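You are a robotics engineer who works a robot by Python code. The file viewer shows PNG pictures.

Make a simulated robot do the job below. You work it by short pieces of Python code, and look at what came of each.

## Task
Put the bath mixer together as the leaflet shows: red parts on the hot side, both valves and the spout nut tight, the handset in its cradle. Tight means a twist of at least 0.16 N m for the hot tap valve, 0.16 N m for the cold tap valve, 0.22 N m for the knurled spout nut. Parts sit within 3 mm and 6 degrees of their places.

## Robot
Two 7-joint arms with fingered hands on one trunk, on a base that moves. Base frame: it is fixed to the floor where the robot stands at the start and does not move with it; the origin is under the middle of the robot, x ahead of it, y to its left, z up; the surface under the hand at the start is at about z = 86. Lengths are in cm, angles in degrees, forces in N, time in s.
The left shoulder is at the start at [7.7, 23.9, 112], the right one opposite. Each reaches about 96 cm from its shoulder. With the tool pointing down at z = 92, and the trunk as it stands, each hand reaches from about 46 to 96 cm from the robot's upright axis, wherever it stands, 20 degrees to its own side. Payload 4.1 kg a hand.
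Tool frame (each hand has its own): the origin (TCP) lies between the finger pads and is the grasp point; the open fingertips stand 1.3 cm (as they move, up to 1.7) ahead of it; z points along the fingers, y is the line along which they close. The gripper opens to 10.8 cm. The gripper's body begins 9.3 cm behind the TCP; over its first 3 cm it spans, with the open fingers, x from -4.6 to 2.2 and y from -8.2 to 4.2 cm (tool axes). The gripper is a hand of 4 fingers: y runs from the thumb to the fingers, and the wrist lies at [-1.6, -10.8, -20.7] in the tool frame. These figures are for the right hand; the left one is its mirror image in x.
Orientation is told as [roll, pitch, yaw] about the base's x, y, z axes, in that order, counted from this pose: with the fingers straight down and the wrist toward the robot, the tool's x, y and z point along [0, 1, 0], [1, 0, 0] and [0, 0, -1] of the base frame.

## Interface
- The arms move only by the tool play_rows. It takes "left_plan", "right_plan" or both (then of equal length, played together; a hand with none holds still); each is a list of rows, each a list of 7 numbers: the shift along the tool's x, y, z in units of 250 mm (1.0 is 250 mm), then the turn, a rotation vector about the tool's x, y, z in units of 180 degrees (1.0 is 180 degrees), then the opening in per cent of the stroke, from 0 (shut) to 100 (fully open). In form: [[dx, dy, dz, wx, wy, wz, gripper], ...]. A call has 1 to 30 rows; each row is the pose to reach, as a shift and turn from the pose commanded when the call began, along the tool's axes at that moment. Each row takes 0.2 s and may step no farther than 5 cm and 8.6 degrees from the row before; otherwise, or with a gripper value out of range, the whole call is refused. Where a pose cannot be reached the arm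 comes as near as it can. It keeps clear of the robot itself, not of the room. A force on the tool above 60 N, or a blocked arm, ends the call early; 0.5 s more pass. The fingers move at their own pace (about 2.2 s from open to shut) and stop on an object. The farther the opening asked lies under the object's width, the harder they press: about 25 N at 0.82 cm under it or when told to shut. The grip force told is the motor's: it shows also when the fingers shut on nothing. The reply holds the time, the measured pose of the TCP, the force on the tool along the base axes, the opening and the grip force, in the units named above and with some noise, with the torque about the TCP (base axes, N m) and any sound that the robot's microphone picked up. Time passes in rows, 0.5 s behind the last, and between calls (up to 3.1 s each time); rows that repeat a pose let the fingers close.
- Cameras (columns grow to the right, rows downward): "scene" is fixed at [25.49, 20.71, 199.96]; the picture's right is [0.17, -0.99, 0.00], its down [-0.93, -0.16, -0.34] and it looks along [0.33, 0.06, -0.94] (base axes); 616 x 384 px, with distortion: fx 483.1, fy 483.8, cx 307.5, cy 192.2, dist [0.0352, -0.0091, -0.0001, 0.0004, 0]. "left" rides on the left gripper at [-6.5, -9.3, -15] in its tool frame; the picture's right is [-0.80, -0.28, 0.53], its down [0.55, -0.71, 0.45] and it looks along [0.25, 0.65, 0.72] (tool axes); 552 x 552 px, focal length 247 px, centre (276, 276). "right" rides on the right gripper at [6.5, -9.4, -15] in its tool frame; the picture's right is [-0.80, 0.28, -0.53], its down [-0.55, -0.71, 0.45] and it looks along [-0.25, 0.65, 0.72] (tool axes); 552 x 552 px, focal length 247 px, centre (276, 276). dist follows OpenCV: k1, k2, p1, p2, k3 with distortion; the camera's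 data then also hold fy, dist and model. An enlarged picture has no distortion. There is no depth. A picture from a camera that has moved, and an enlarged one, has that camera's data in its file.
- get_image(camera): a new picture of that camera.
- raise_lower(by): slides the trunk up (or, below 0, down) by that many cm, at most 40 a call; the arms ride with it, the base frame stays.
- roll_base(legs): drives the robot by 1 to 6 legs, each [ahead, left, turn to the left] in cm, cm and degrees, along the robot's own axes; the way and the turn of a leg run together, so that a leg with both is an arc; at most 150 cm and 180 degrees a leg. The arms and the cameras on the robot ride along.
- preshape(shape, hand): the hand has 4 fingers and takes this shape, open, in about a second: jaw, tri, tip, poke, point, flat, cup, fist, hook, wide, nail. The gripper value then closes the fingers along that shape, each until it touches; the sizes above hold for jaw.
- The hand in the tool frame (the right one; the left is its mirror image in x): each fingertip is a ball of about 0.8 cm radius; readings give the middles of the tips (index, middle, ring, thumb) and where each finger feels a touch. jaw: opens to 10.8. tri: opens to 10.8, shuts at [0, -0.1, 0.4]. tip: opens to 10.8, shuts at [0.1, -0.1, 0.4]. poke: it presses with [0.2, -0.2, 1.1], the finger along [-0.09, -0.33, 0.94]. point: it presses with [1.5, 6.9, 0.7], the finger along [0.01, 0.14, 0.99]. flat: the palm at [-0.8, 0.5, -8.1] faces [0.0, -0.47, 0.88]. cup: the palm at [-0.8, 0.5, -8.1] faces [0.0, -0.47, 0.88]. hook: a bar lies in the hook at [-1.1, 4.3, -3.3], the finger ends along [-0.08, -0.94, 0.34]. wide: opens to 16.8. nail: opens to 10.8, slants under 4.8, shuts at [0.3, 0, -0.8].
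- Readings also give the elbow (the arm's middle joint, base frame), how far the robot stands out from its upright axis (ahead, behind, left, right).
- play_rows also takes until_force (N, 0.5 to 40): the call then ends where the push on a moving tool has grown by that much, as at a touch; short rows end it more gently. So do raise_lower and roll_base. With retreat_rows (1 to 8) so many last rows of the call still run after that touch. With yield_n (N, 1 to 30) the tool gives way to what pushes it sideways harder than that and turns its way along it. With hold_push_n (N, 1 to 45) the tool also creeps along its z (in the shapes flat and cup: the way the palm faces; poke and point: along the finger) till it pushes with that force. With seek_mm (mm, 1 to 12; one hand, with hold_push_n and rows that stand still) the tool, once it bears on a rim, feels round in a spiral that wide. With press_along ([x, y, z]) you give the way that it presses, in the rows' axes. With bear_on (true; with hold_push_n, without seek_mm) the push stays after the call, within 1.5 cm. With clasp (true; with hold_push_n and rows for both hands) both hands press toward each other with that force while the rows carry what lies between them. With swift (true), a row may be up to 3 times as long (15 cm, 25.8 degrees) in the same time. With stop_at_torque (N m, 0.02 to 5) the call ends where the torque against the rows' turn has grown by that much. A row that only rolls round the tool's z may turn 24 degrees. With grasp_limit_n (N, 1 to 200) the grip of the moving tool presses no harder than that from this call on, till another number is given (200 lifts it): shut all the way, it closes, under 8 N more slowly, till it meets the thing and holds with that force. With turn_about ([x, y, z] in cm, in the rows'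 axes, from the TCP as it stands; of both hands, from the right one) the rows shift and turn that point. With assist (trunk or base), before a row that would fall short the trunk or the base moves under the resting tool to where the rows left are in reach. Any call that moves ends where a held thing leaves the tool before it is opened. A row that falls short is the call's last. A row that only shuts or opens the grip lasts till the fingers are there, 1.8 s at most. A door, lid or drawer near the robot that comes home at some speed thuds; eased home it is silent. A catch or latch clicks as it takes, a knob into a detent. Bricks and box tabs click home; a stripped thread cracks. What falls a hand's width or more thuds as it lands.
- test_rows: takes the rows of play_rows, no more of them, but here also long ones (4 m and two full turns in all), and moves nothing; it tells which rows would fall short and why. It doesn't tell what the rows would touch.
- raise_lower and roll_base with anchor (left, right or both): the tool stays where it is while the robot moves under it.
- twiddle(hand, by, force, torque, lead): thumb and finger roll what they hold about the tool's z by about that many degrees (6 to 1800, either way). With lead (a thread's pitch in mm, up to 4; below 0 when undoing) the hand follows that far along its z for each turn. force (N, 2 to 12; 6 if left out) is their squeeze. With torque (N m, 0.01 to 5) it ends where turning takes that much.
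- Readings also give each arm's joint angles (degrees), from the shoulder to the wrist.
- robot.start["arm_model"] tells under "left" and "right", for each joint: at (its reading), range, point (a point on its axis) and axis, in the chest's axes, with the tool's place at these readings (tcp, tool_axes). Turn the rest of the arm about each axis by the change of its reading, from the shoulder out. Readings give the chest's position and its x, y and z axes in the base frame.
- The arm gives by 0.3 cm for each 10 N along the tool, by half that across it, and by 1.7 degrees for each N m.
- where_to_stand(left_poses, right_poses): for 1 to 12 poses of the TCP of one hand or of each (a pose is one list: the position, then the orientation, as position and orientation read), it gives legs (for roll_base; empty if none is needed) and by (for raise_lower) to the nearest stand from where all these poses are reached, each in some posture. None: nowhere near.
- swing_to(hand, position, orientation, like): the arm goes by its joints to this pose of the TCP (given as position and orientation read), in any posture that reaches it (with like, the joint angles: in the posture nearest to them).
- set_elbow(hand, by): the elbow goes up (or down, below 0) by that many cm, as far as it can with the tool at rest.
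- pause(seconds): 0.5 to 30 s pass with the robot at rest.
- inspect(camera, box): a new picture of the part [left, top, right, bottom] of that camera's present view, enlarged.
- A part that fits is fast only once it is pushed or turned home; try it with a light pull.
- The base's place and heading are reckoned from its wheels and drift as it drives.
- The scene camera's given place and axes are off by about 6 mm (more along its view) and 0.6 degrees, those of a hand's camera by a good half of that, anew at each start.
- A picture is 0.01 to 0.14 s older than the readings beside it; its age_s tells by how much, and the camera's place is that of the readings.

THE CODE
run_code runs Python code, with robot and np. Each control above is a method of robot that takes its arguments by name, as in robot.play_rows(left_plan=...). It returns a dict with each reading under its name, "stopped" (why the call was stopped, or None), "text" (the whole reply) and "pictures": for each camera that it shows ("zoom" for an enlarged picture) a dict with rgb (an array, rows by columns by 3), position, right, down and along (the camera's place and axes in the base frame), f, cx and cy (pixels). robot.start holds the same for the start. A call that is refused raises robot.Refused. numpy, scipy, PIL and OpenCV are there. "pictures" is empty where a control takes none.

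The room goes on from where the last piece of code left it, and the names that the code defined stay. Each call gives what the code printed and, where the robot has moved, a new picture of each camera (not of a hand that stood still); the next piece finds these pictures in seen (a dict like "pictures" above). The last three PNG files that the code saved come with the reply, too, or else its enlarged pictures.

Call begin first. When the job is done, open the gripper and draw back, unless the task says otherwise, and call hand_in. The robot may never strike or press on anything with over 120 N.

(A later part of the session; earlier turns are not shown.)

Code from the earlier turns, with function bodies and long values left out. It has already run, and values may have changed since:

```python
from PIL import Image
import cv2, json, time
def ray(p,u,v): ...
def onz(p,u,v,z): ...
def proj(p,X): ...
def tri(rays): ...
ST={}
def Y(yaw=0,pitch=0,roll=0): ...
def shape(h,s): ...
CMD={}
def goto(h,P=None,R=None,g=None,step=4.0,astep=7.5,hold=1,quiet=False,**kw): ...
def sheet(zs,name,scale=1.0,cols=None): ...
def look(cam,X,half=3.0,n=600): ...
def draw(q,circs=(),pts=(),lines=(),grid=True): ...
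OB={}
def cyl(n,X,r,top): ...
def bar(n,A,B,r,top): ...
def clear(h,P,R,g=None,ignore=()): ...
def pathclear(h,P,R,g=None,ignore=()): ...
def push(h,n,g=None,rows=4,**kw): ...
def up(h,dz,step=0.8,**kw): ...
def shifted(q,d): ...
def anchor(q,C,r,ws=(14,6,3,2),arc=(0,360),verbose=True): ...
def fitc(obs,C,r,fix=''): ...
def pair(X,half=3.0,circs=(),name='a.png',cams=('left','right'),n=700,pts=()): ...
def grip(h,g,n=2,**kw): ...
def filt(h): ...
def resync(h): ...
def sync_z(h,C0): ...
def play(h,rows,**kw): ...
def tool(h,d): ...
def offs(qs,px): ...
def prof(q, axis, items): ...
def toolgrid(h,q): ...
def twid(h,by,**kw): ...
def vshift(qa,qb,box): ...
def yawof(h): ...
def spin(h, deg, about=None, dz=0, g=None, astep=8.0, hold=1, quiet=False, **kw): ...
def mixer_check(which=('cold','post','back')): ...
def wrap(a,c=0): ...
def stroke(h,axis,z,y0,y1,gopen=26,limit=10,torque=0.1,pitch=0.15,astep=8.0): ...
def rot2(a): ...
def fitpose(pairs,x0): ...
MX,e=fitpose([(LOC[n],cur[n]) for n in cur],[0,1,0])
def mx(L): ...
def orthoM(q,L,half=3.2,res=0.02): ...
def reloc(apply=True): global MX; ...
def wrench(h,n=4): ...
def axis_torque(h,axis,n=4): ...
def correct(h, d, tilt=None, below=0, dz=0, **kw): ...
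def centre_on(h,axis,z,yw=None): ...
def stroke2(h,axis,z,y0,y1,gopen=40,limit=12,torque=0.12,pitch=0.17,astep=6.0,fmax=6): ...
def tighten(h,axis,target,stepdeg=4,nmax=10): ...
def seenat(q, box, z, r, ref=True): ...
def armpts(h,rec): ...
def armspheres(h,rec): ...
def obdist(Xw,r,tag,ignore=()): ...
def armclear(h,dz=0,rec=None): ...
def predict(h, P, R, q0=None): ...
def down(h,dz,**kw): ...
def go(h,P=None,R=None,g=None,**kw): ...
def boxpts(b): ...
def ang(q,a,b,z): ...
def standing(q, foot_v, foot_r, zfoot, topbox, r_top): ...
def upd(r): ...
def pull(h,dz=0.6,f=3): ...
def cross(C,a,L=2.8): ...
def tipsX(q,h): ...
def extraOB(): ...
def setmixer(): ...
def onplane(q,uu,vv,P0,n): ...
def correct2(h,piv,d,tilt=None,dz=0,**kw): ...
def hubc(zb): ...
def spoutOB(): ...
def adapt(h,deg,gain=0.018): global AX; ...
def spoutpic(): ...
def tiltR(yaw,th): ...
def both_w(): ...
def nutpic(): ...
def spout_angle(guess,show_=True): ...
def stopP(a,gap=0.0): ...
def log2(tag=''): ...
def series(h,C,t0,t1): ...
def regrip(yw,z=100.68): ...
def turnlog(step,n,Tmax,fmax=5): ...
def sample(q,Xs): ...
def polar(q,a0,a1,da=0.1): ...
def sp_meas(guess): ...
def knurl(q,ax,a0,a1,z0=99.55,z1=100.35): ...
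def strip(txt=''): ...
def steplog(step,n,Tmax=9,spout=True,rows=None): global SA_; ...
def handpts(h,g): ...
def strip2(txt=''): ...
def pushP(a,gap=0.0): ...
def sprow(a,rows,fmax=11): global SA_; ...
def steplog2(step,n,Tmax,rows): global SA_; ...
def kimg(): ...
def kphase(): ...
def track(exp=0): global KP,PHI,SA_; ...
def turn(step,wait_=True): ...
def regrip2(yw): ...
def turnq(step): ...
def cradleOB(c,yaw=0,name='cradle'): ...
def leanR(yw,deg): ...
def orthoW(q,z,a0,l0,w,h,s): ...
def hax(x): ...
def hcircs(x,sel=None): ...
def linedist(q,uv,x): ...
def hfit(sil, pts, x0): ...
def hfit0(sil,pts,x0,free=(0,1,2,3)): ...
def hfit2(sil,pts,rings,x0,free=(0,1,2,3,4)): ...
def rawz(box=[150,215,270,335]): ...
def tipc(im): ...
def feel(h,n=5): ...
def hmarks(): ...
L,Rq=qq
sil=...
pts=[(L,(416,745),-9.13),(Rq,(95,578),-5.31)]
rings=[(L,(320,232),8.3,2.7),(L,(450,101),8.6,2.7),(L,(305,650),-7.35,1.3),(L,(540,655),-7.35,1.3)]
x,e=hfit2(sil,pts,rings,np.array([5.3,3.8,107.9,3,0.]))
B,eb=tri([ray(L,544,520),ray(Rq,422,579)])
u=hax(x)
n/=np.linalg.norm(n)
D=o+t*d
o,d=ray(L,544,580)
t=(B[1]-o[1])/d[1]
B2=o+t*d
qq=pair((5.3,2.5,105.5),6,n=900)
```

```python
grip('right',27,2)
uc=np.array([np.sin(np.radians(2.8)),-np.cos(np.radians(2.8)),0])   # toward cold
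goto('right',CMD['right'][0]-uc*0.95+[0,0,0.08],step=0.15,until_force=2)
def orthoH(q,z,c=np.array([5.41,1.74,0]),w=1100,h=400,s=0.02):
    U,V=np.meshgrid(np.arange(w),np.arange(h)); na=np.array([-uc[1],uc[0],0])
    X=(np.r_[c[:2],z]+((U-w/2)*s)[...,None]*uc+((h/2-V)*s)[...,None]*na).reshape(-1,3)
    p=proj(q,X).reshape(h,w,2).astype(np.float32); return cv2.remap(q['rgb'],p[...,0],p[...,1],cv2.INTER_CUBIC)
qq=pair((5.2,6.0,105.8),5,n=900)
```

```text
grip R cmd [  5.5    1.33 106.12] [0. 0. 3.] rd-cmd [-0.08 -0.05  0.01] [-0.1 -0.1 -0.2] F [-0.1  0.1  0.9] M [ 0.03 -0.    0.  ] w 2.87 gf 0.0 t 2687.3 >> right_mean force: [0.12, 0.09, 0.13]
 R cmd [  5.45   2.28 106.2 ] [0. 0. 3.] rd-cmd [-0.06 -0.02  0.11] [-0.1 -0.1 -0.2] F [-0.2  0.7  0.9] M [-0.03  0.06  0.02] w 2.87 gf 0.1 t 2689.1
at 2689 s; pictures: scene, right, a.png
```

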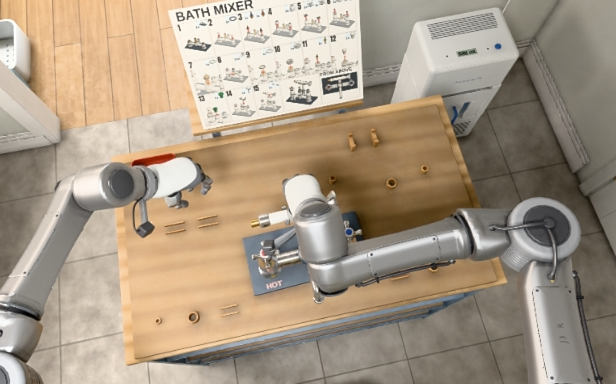

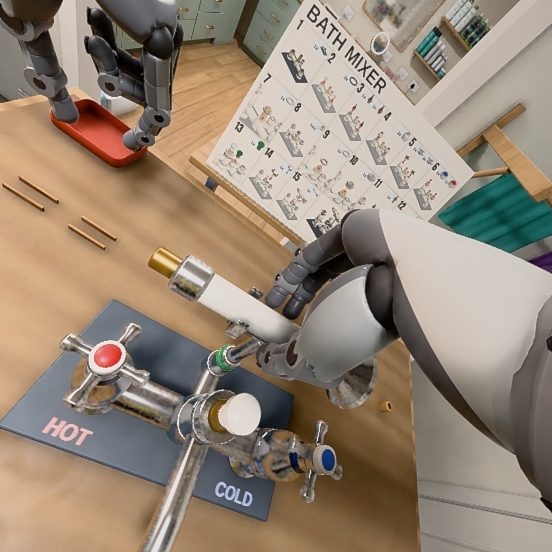

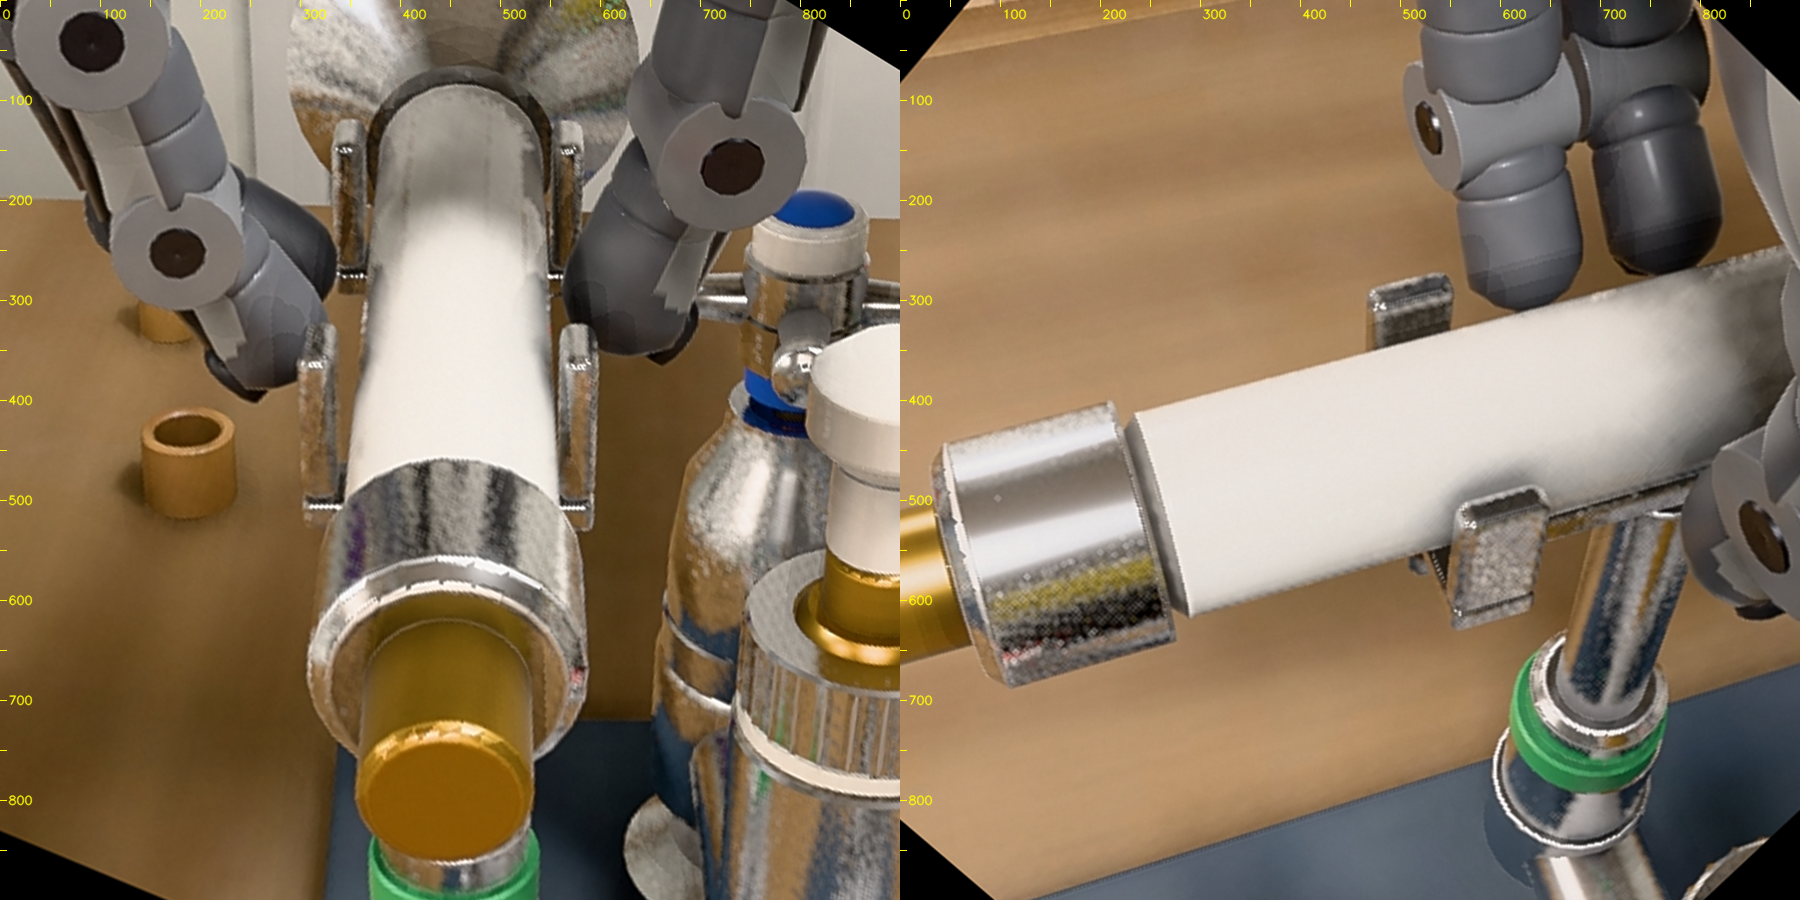

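```python
Rq=qq[1]
Wp=(onz(Rq,236,413,105.8)+onz(Rq,291,616,105.8))/2; Fk=(onz(Rq,510,291,106.5)+onz(Rq,601,506,106.5))/2
off=(Wp-Fk)@uc-3.0+5.31; print(Wp,Fk,'handset centre (toward cold +)',off)
goto('right',CMD['right'][0]+[0.04,0,-0.03],step=0.1,quiet=True)
grip('right',0,3,grasp_limit_n=6); grip('right',0,1,grasp_limit_n=9); feel('right',2)
up('right',0.15,step=0.05)
mv=min(-off,1.08)
goto('right',CMD['right'][0]+uc*mv,step=0.1,until_force=2.0)
down('right',0.35,step=0.05,until=1.8)
grip('right',27,2)
qq=pair((5.2,6.0,105.8),5,n=900)
```

```text
[  4.95   8.16 105.8 ] [  5.17   4.84 106.5 ] handset centre (toward cold +) -1.0179984239997069
grip R cmd [  5.49   2.28 106.17] [0. 0. 3.] rd-cmd [-0.08 -0.    0.13] [-0.1 -0.1 -0.2] F [0.2 0.2 0.4] M [ 0.01 -0.01  0.  ] w 2.06 gf 5.6 t 2691.1 >> right_mean force: [-0.02, -0.14, 0.26] | right_touch: [[0.93, 1.01, 0.32], [-0.87, 0.98, 0.39], -, [-0.11, -1.1, 0.32]]
grip R cmd [  5.49   2.28 106.17] [0. 0. 3.] rd-cmd [-0.09  0.    0.14] [-0.1 -0.1 -0.2] F [0.5 0.  0.7] M [ 0.04  0.02 -0.01] w 1.92 gf 9.4 t 2691.8 >> right_mean force: [0.45, 0.06, 0.14] | right_touch: [[0.87, 1.08, 0.44], [-0.89, 1.07, 0.45], -, [-0.12, -1.18, 0.26]]
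  touch [[0.87, 1.02, 0.42], [-0.87, 0.98, 0.39], [-0.1, -1.24, 0.32]] dz(up+) [-0.05 -0.02 -0.03] tips [[0.85, 1.65, 0.37], [-0.94, 1.58, 0.37], [-0.12, -1.82, 0.3]] W [ 0.19 -0.34  0.15  0.05  0.01  0.02] gf 8.7 w 1.96 t 2693.2
 R cmd [  5.49   2.28 106.32] [0. 0. 3.] rd-cmd [-0.03 -0.12 -0.02] [ 0.  -0.1 -0.2] F [-0.5 -0.4 -1.4] M [0.04 0.   0.02] w 1.96 gf 8.6 t 2694.7 >> right_touch: [[0.87, 1.1, 0.5], [-1.0, 0.95, 0.42], -, [-0.17, -1.14, 0.29]]
 R cmd [  5.54   1.26 106.32] [0. 0. 3.] rd-cmd [-0.03 -0.01  0.04] [ 0.  -0.1 -0.2] F [-0.3  0.6 -1.6] M [0.02 0.   0.04] w 1.97 gf 9.5 t 2697.6 >> right_touch: [[0.9, 0.98, 0.42], [-0.98, 1.03, 0.42], -, [-0.09, -1.24, 0.31]]
down R cmd [  5.54   1.26 106.3 ] [0. 0. 3.] rd-cmd [-0.08 -0.    0.  ] [-0.1 -0.1 -0.2] F [ 0.2 -0.2 -0.2] M [-0.02 -0.   -0.02] w 1.96 gf 9.2 t 2699.2 >> right_touch: [[0.89, 1.06, 0.39], [-0.95, 1.02, 0.41], -, [-0.12, -1.16, 0.23]] | stopped in row 5 (right hand): the force on the tool changed by as much as was asked; the commanded pose now lies on the row's line, as far along as the tool got
grip R cmd [  5.54   1.26 106.3 ] [0. 0. 3.] rd-cmd [-0.13 -0.12 -0.03] [-0.1 -0.1 -0.2] F [ 0.2  1.  -0.1] M [0.02 0.   0.01] w 2.93 gf 0.1 t 2700.8 >> right_mean force: [0.01, 0.19, 0.44]
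at 2701 s; pictures: scene, right, a.png
```

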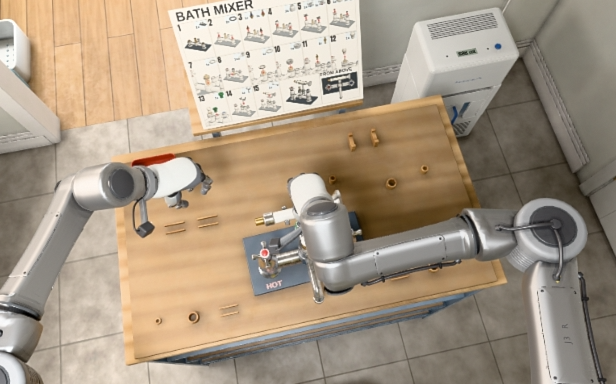

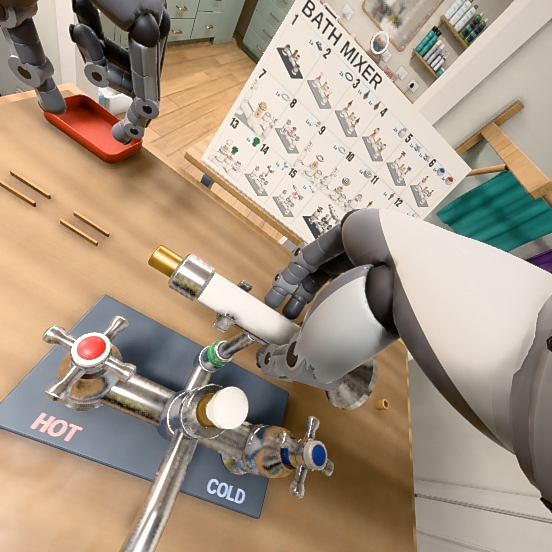

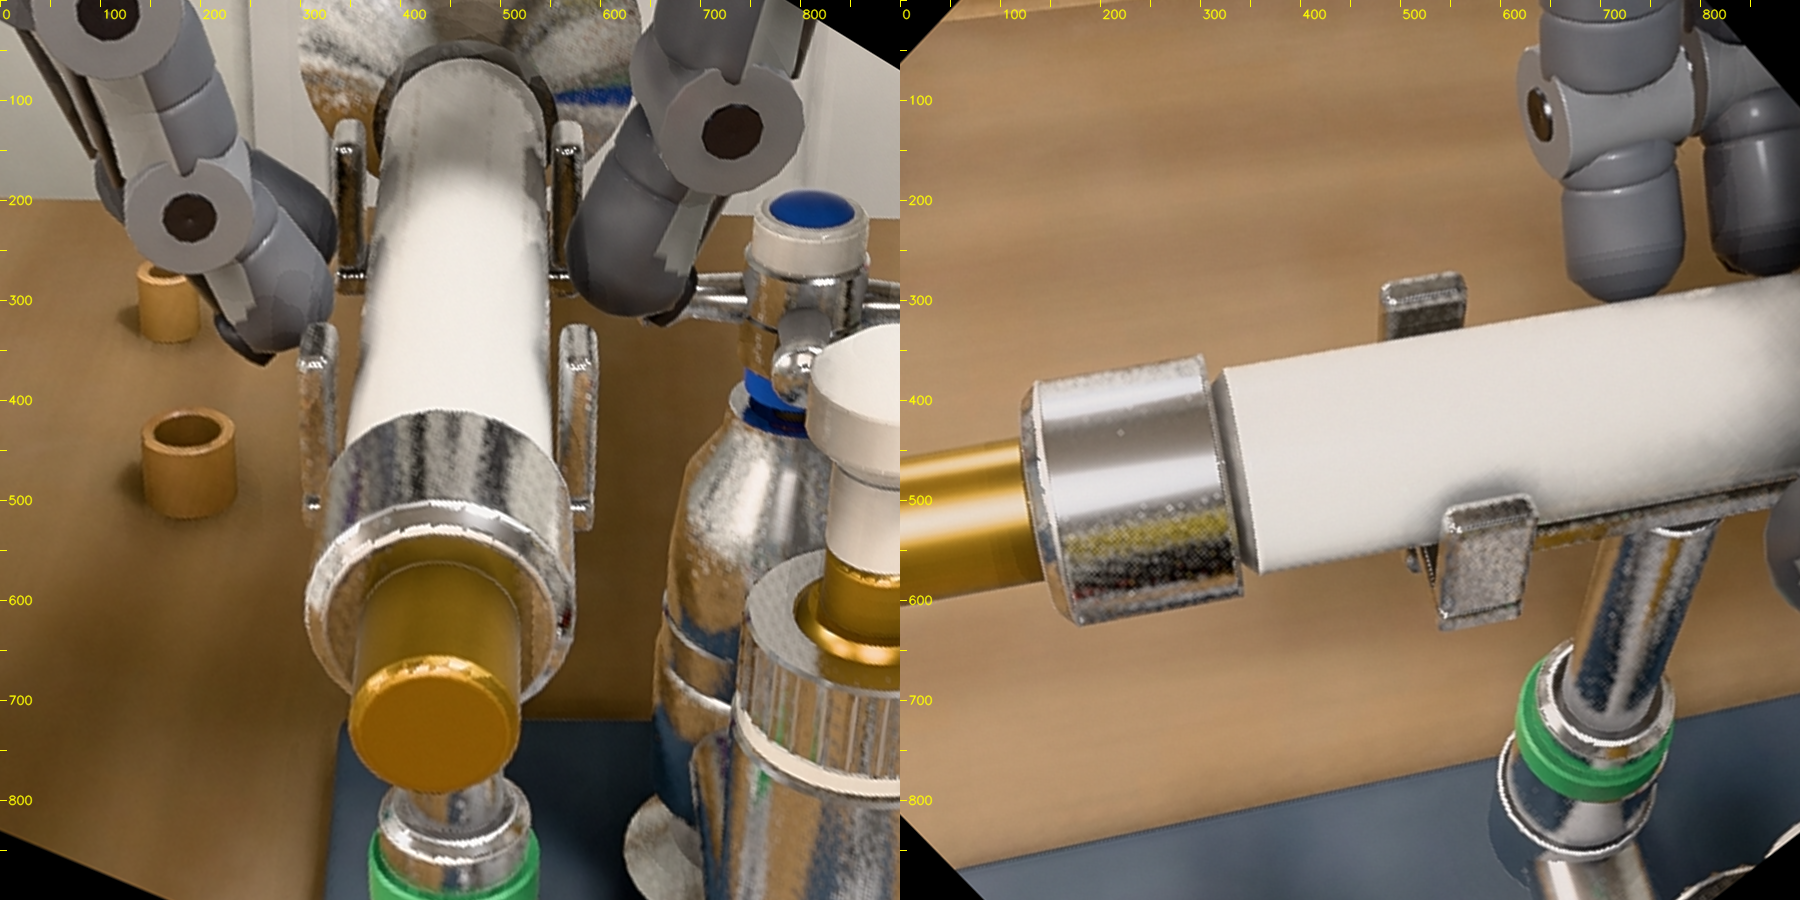

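```python
Rq=qq[1]
Wp=(onz(Rq,326,369,105.8)+onz(Rq,360,573,105.8))/2; Fk=(onz(Rq,523,288,106.5)+onz(Rq,588,511,106.5))/2
off=(Wp-Fk)@uc-3.0+5.31; print(Wp,Fk,'handset centre (toward cold +)',off)
grip('right',31,1)
goto('right',CMD['right'][0]-uc*0.4,step=0.15,until_force=2)
up('right',8,step=0.5,until_force=2.5)
OB['handsetM']=[((np.array([5.41,1.74,0])+uc*s)[:2],r,105.8+r) for s,r in [(s,1.35) for s in np.arange(-9,6.1,1.0)]+[(7.3,2.0),(8.2,2.7)]]
go('right',(16,-12,116),Y(35))
go('right',(15,-19,110),Y(50))
reloc(); print('spout',sp_meas(0)[0])
qs=look('scene',(2,1.5,99),14,1100)
qr=look('right',(2,1.5,99),13,900); ql=look('left',(2,1.5,99),13,900)
sheet([qs],'a.png'); sheet([ql,qr],'b.png')
```

```text
[  5.16   7.2  105.8 ] [  5.28   4.84 106.5 ] handset centre (toward cold +) -0.05694730376242685
grip R cmd [  5.54   1.26 106.3 ] [0. 0. 3.] rd-cmd [-0.13 -0.12 -0.03] [-0.1 -0.1 -0.2] F [ 0.1 -0.5  0.6] M [0.04 0.   0.03] w 3.31 gf 0.1 t 2701.4 >> right_mean force: [0.0, -0.17, -0.19]
 R cmd [  5.52   1.66 106.3 ] [0. 0. 3.] rd-cmd [-0.13 -0.08  0.  ] [-0.1 -0.1 -0.2] F [ 0.6 -0.2 -0.3] M [-0.   -0.01 -0.02] w 3.33 gf 0.0 t 2702.4 
 R cmd [  5.51   1.66 114.27] [-0. -0.  3.] rd-cmd [-0.1  -0.05 -0.02] [-0.1 -0.1 -0.2] F [-0.1 -0.1  0.2] M [ 0.01 -0.01 -0.03] w 3.33 gf 0.0 t 2706.0 
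 R cmd [ 15.99 -12.01 116.  ] [ 0. -0. 35.] rd-cmd [-0.15 -0.16  0.  ] [ 0.1 -0.2  0.1] F [-0.7 -0.5 -0.1] M [ 0.   -0.02  0.02] w 3.33 gf 0.0 t 2707.7 
 R cmd [ 15.01 -19.   109.96] [-0. -0. 50.] rd-cmd [ 0.13 -0.   -0.09] [ 0.1 -0.2 -0.1] F [ 0.  -0.2 -0.4] M [-0.    0.02  0.  ] w 3.34 gf 0.1 t 2709.5 
  mark H moved [-0.001, 0.001] 1.0
  mark C moved [-0.001, 0.001] 1.0
  mixer [-0.458, 1.497, 3.114]
spout -1.3499999999999996
at 2710 s; pictures: scene, right, a.png, b.png
```

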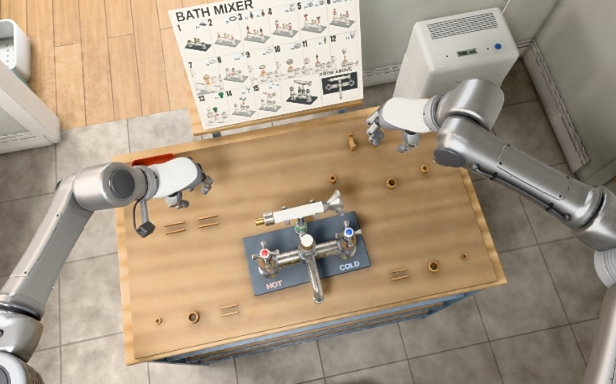

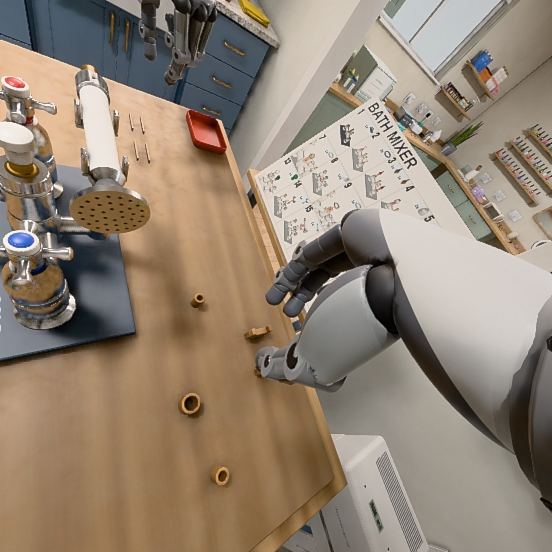

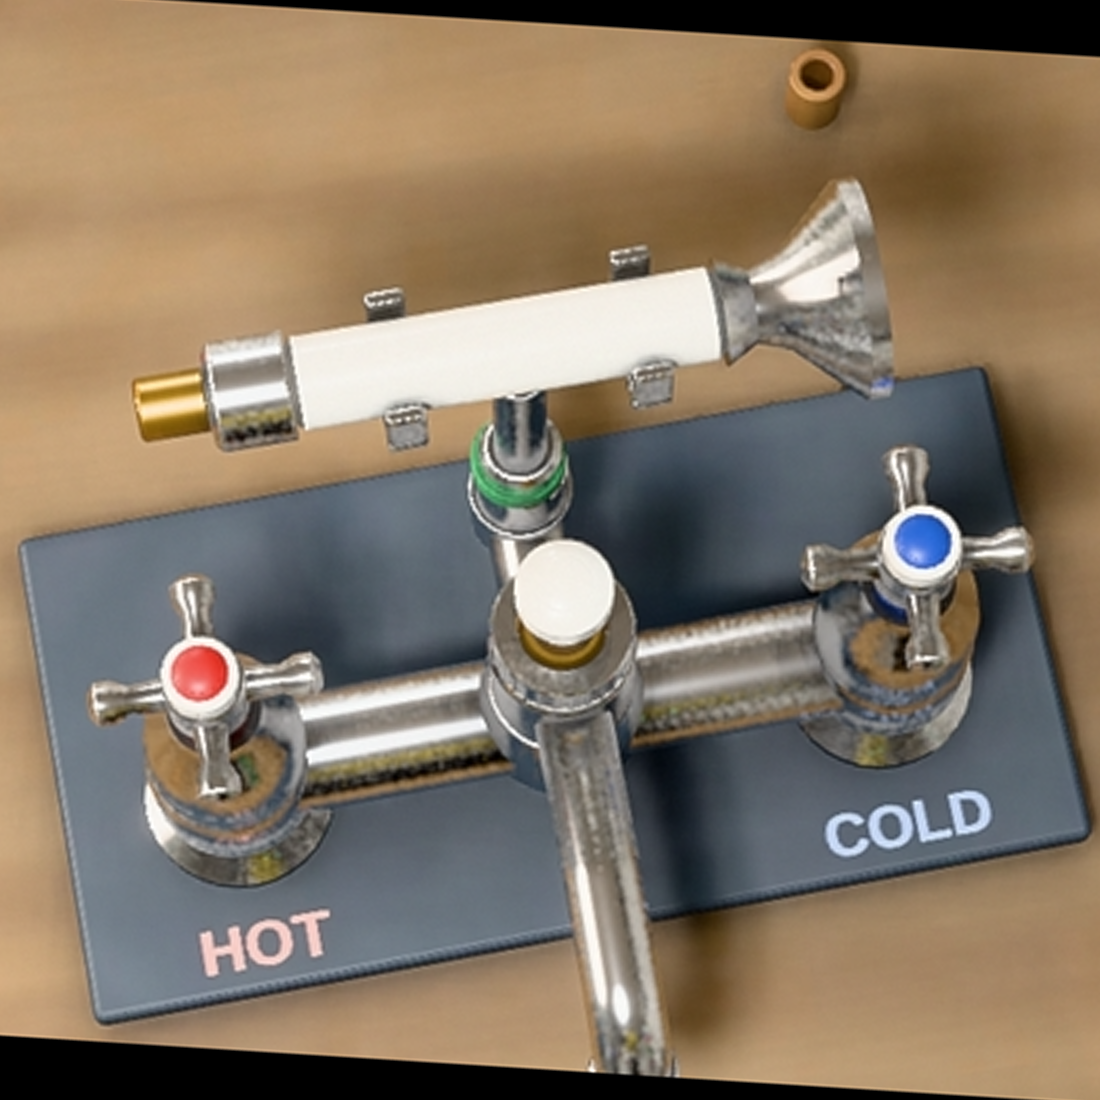

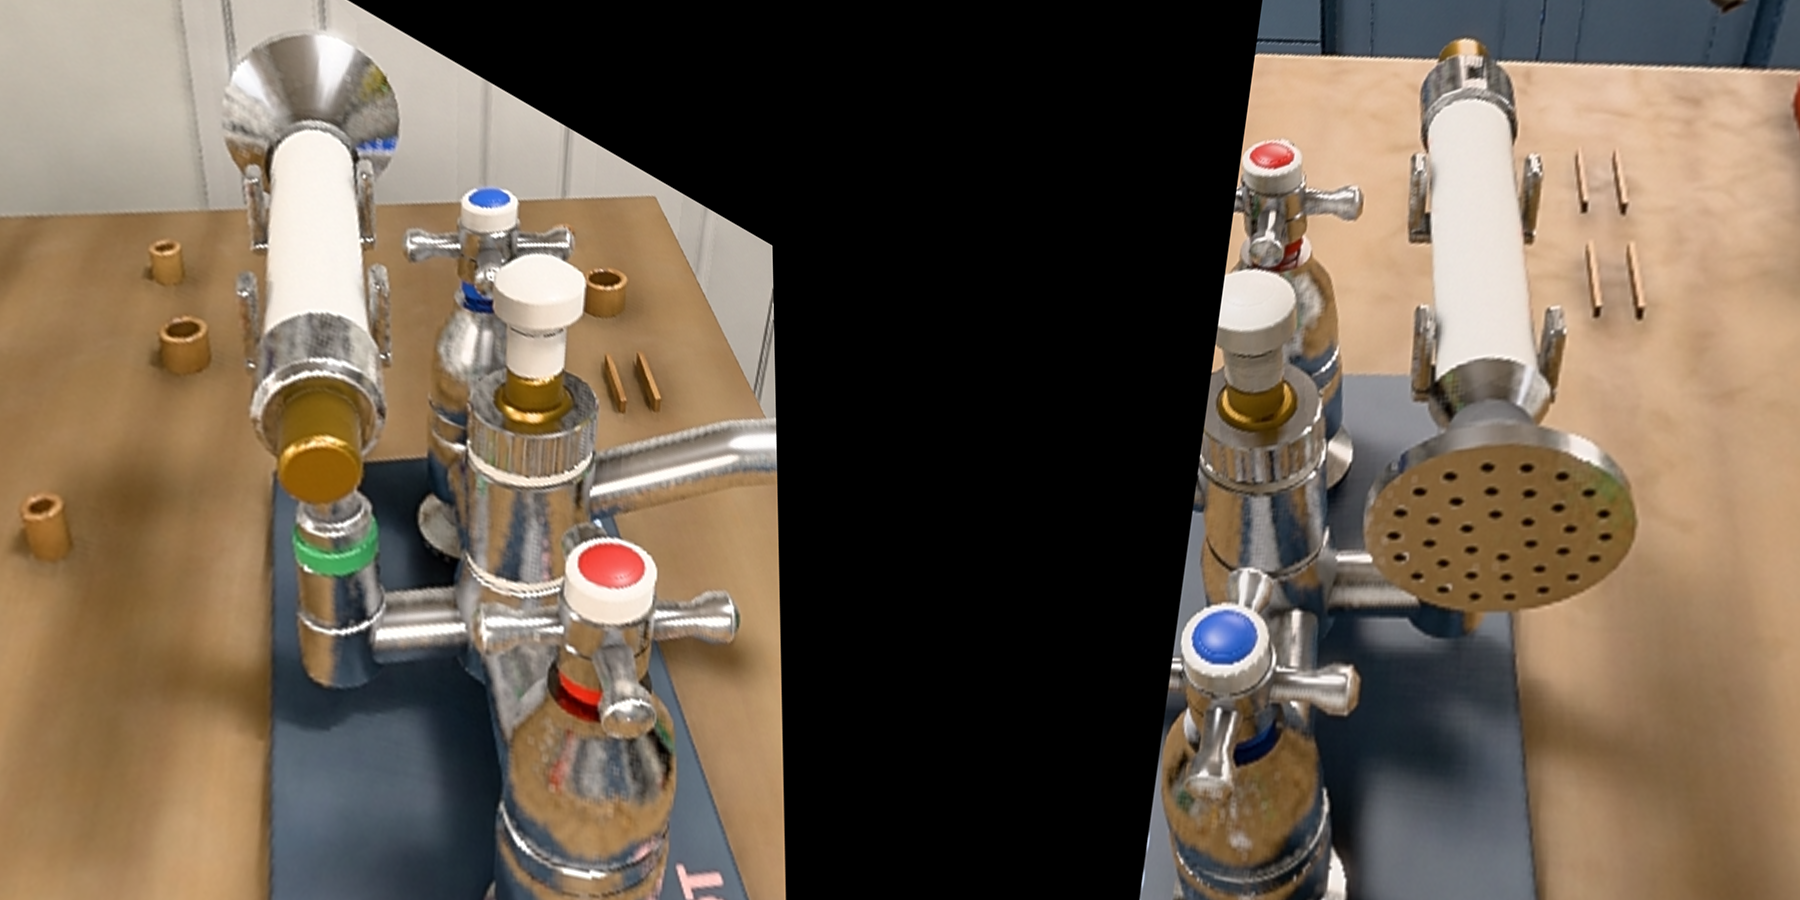

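```python
uc0=uc.copy(); uc=np.array([np.sin(np.radians(MX[2])),-np.cos(np.radians(MX[2])),0])
q1=look('scene',(5.41,1.74,105.8),10,1200)
o1=orthoH(q1,105.8,w=1100,h=330); o1b=orthoH(q1,106.5,w=1100,h=330)
outs=[]
for nm,sg in(('hot',-1),('cold',1)):
    c=np.r_[MX[:2],0]+uc*9*sg
    q=look('scene',np.r_[c[:2],100.9],3.6,800); outs.append(draw({'rgb':orthoH(q,100.9,c=c,w=550,h=550,s=0.012)}))
Image.fromarray(np.vstack([draw({'rgb':o1}),draw({'rgb':o1b}),np.hstack(outs)])).save('a.png')
```

```text
at 2710 s; pictures: a.png
```

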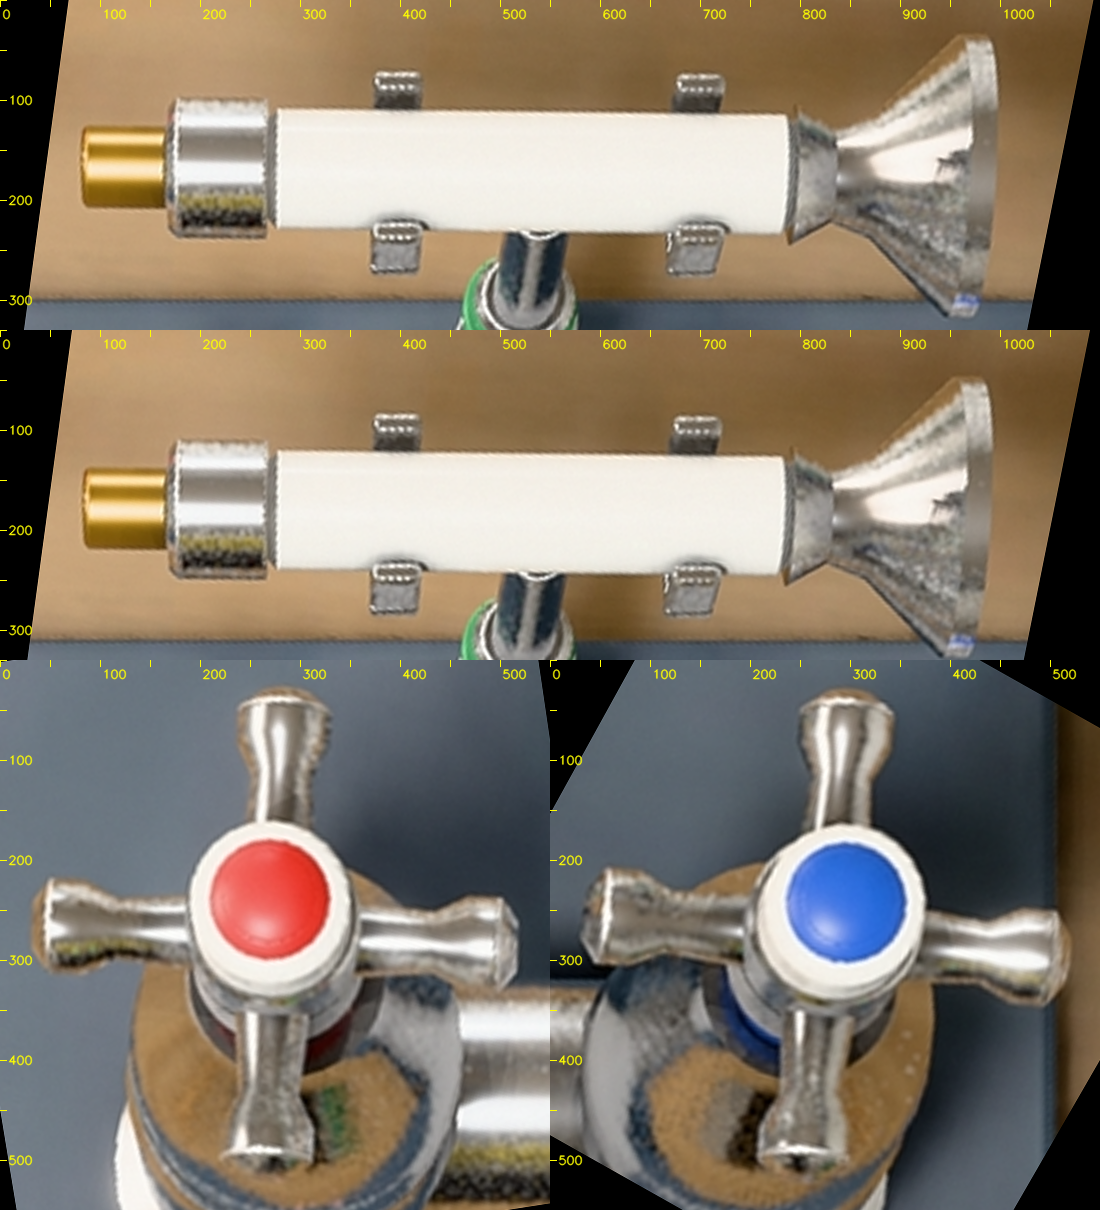

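```python
go('left',(10,30,116),Y(-50)); go('right',(10,-30,118),Y(45))
shape('left','jaw'); shape('right','jaw')
go('left',(-4,36,118),Y(-40)); go('right',(-4,-36,118),Y(40))
print(armclear('left'),armclear('right'),ST['left_grip_width'],ST['right_grip_width'])
upd(robot.pause(seconds=5))
reloc(); print('spout',sp_meas(0)[0])
qs=look('scene',(0,1.5,98),16,1100); sheet([qs],'a.png')
```

```text
L cmd [  9.99  30.   116.01] [  0.  -0. -50.] rd-cmd [-0.1  -0.03  0.05] [ 0.1 -0.3 -0.2] F [ 0.2 -0.3 -0.3] M [0.02 0.02 0.03] w 3.21 gf 0.1 t 2711.4 
 R cmd [ 10.01 -30.01 117.97] [ 0.  0. 45.] rd-cmd [ 0.07 -0.09 -0.09] [0.1 0.1 0.2] F [-0.1  0.8  0.6] M [-0.03  0.03 -0.03] w 3.34 gf 0.1 t 2713.0 
 L cmd [ -3.98  35.98 117.98] [  0.   0. -40.] rd-cmd [ 0.14 -0.12 -0.15] [ 0.2  0.1 -0.3] F [-0.5  0.3 -0.5] M [ 0.01 -0.04 -0.02] w 10.48 gf 0.1 t 2716.5 
 R cmd [ -4.   -36.01 117.98] [-0.  0. 40.] rd-cmd [ 0.02 -0.13 -0.1 ] [-0.1  0.1  0.3] F [-0.1 -0.4 -0.6] M [-0.    0.02  0.02] w 10.56 gf 0.0 t 2718.1 
[(43.24, 'handsetM', 'housing'), (44.43, 'hot', 'housing')] [(43.72, 'handsetM', 'forearm'), (45.28, 'cold', 'forearm')] 10.48 10.56
  mark H moved [-0.0, 0.0] 1.0
  mark C moved [-0.0, -0.0] 1.0
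  mixer [-0.458, 1.497, 3.114]
spout -1.3499999999999996
at 2723 s; pictures: scene, right, left, a.png
```

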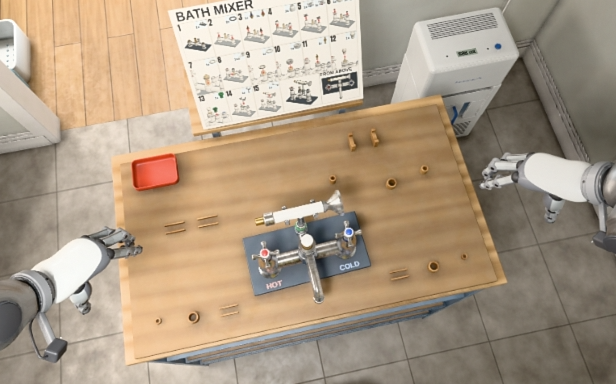

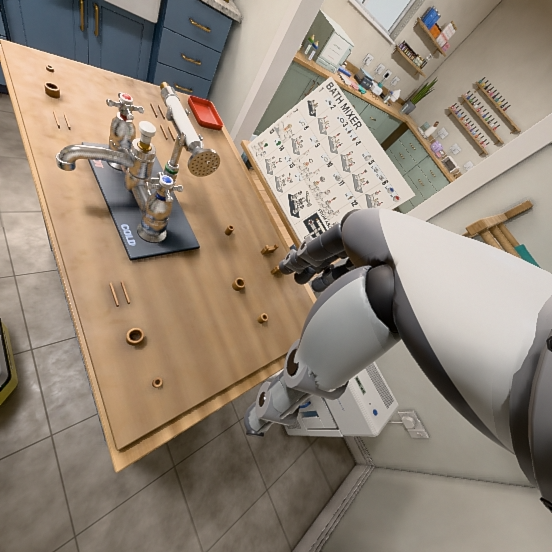

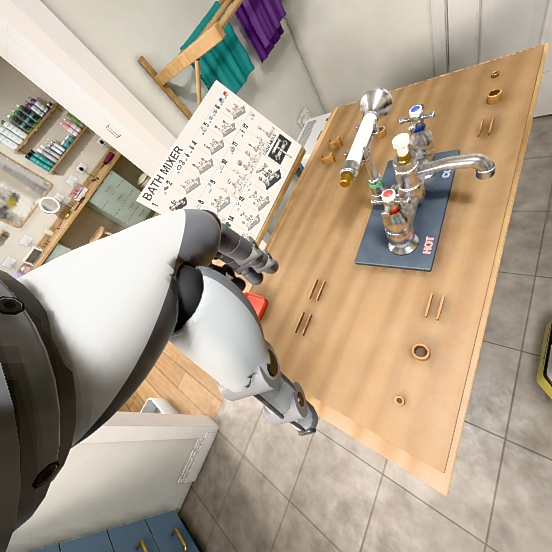

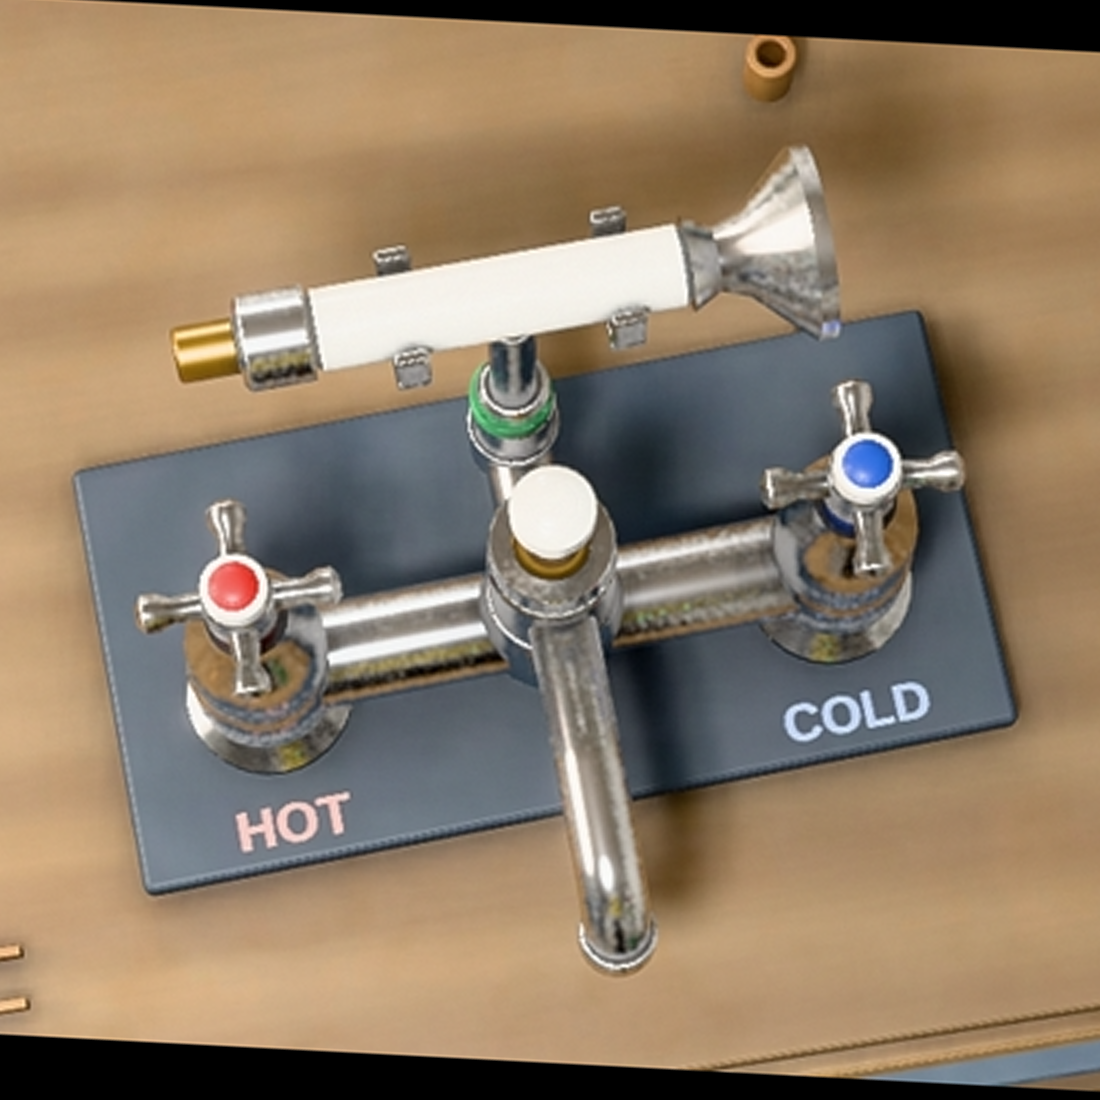

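Request:
hand_in()

```text
Handed in.
```

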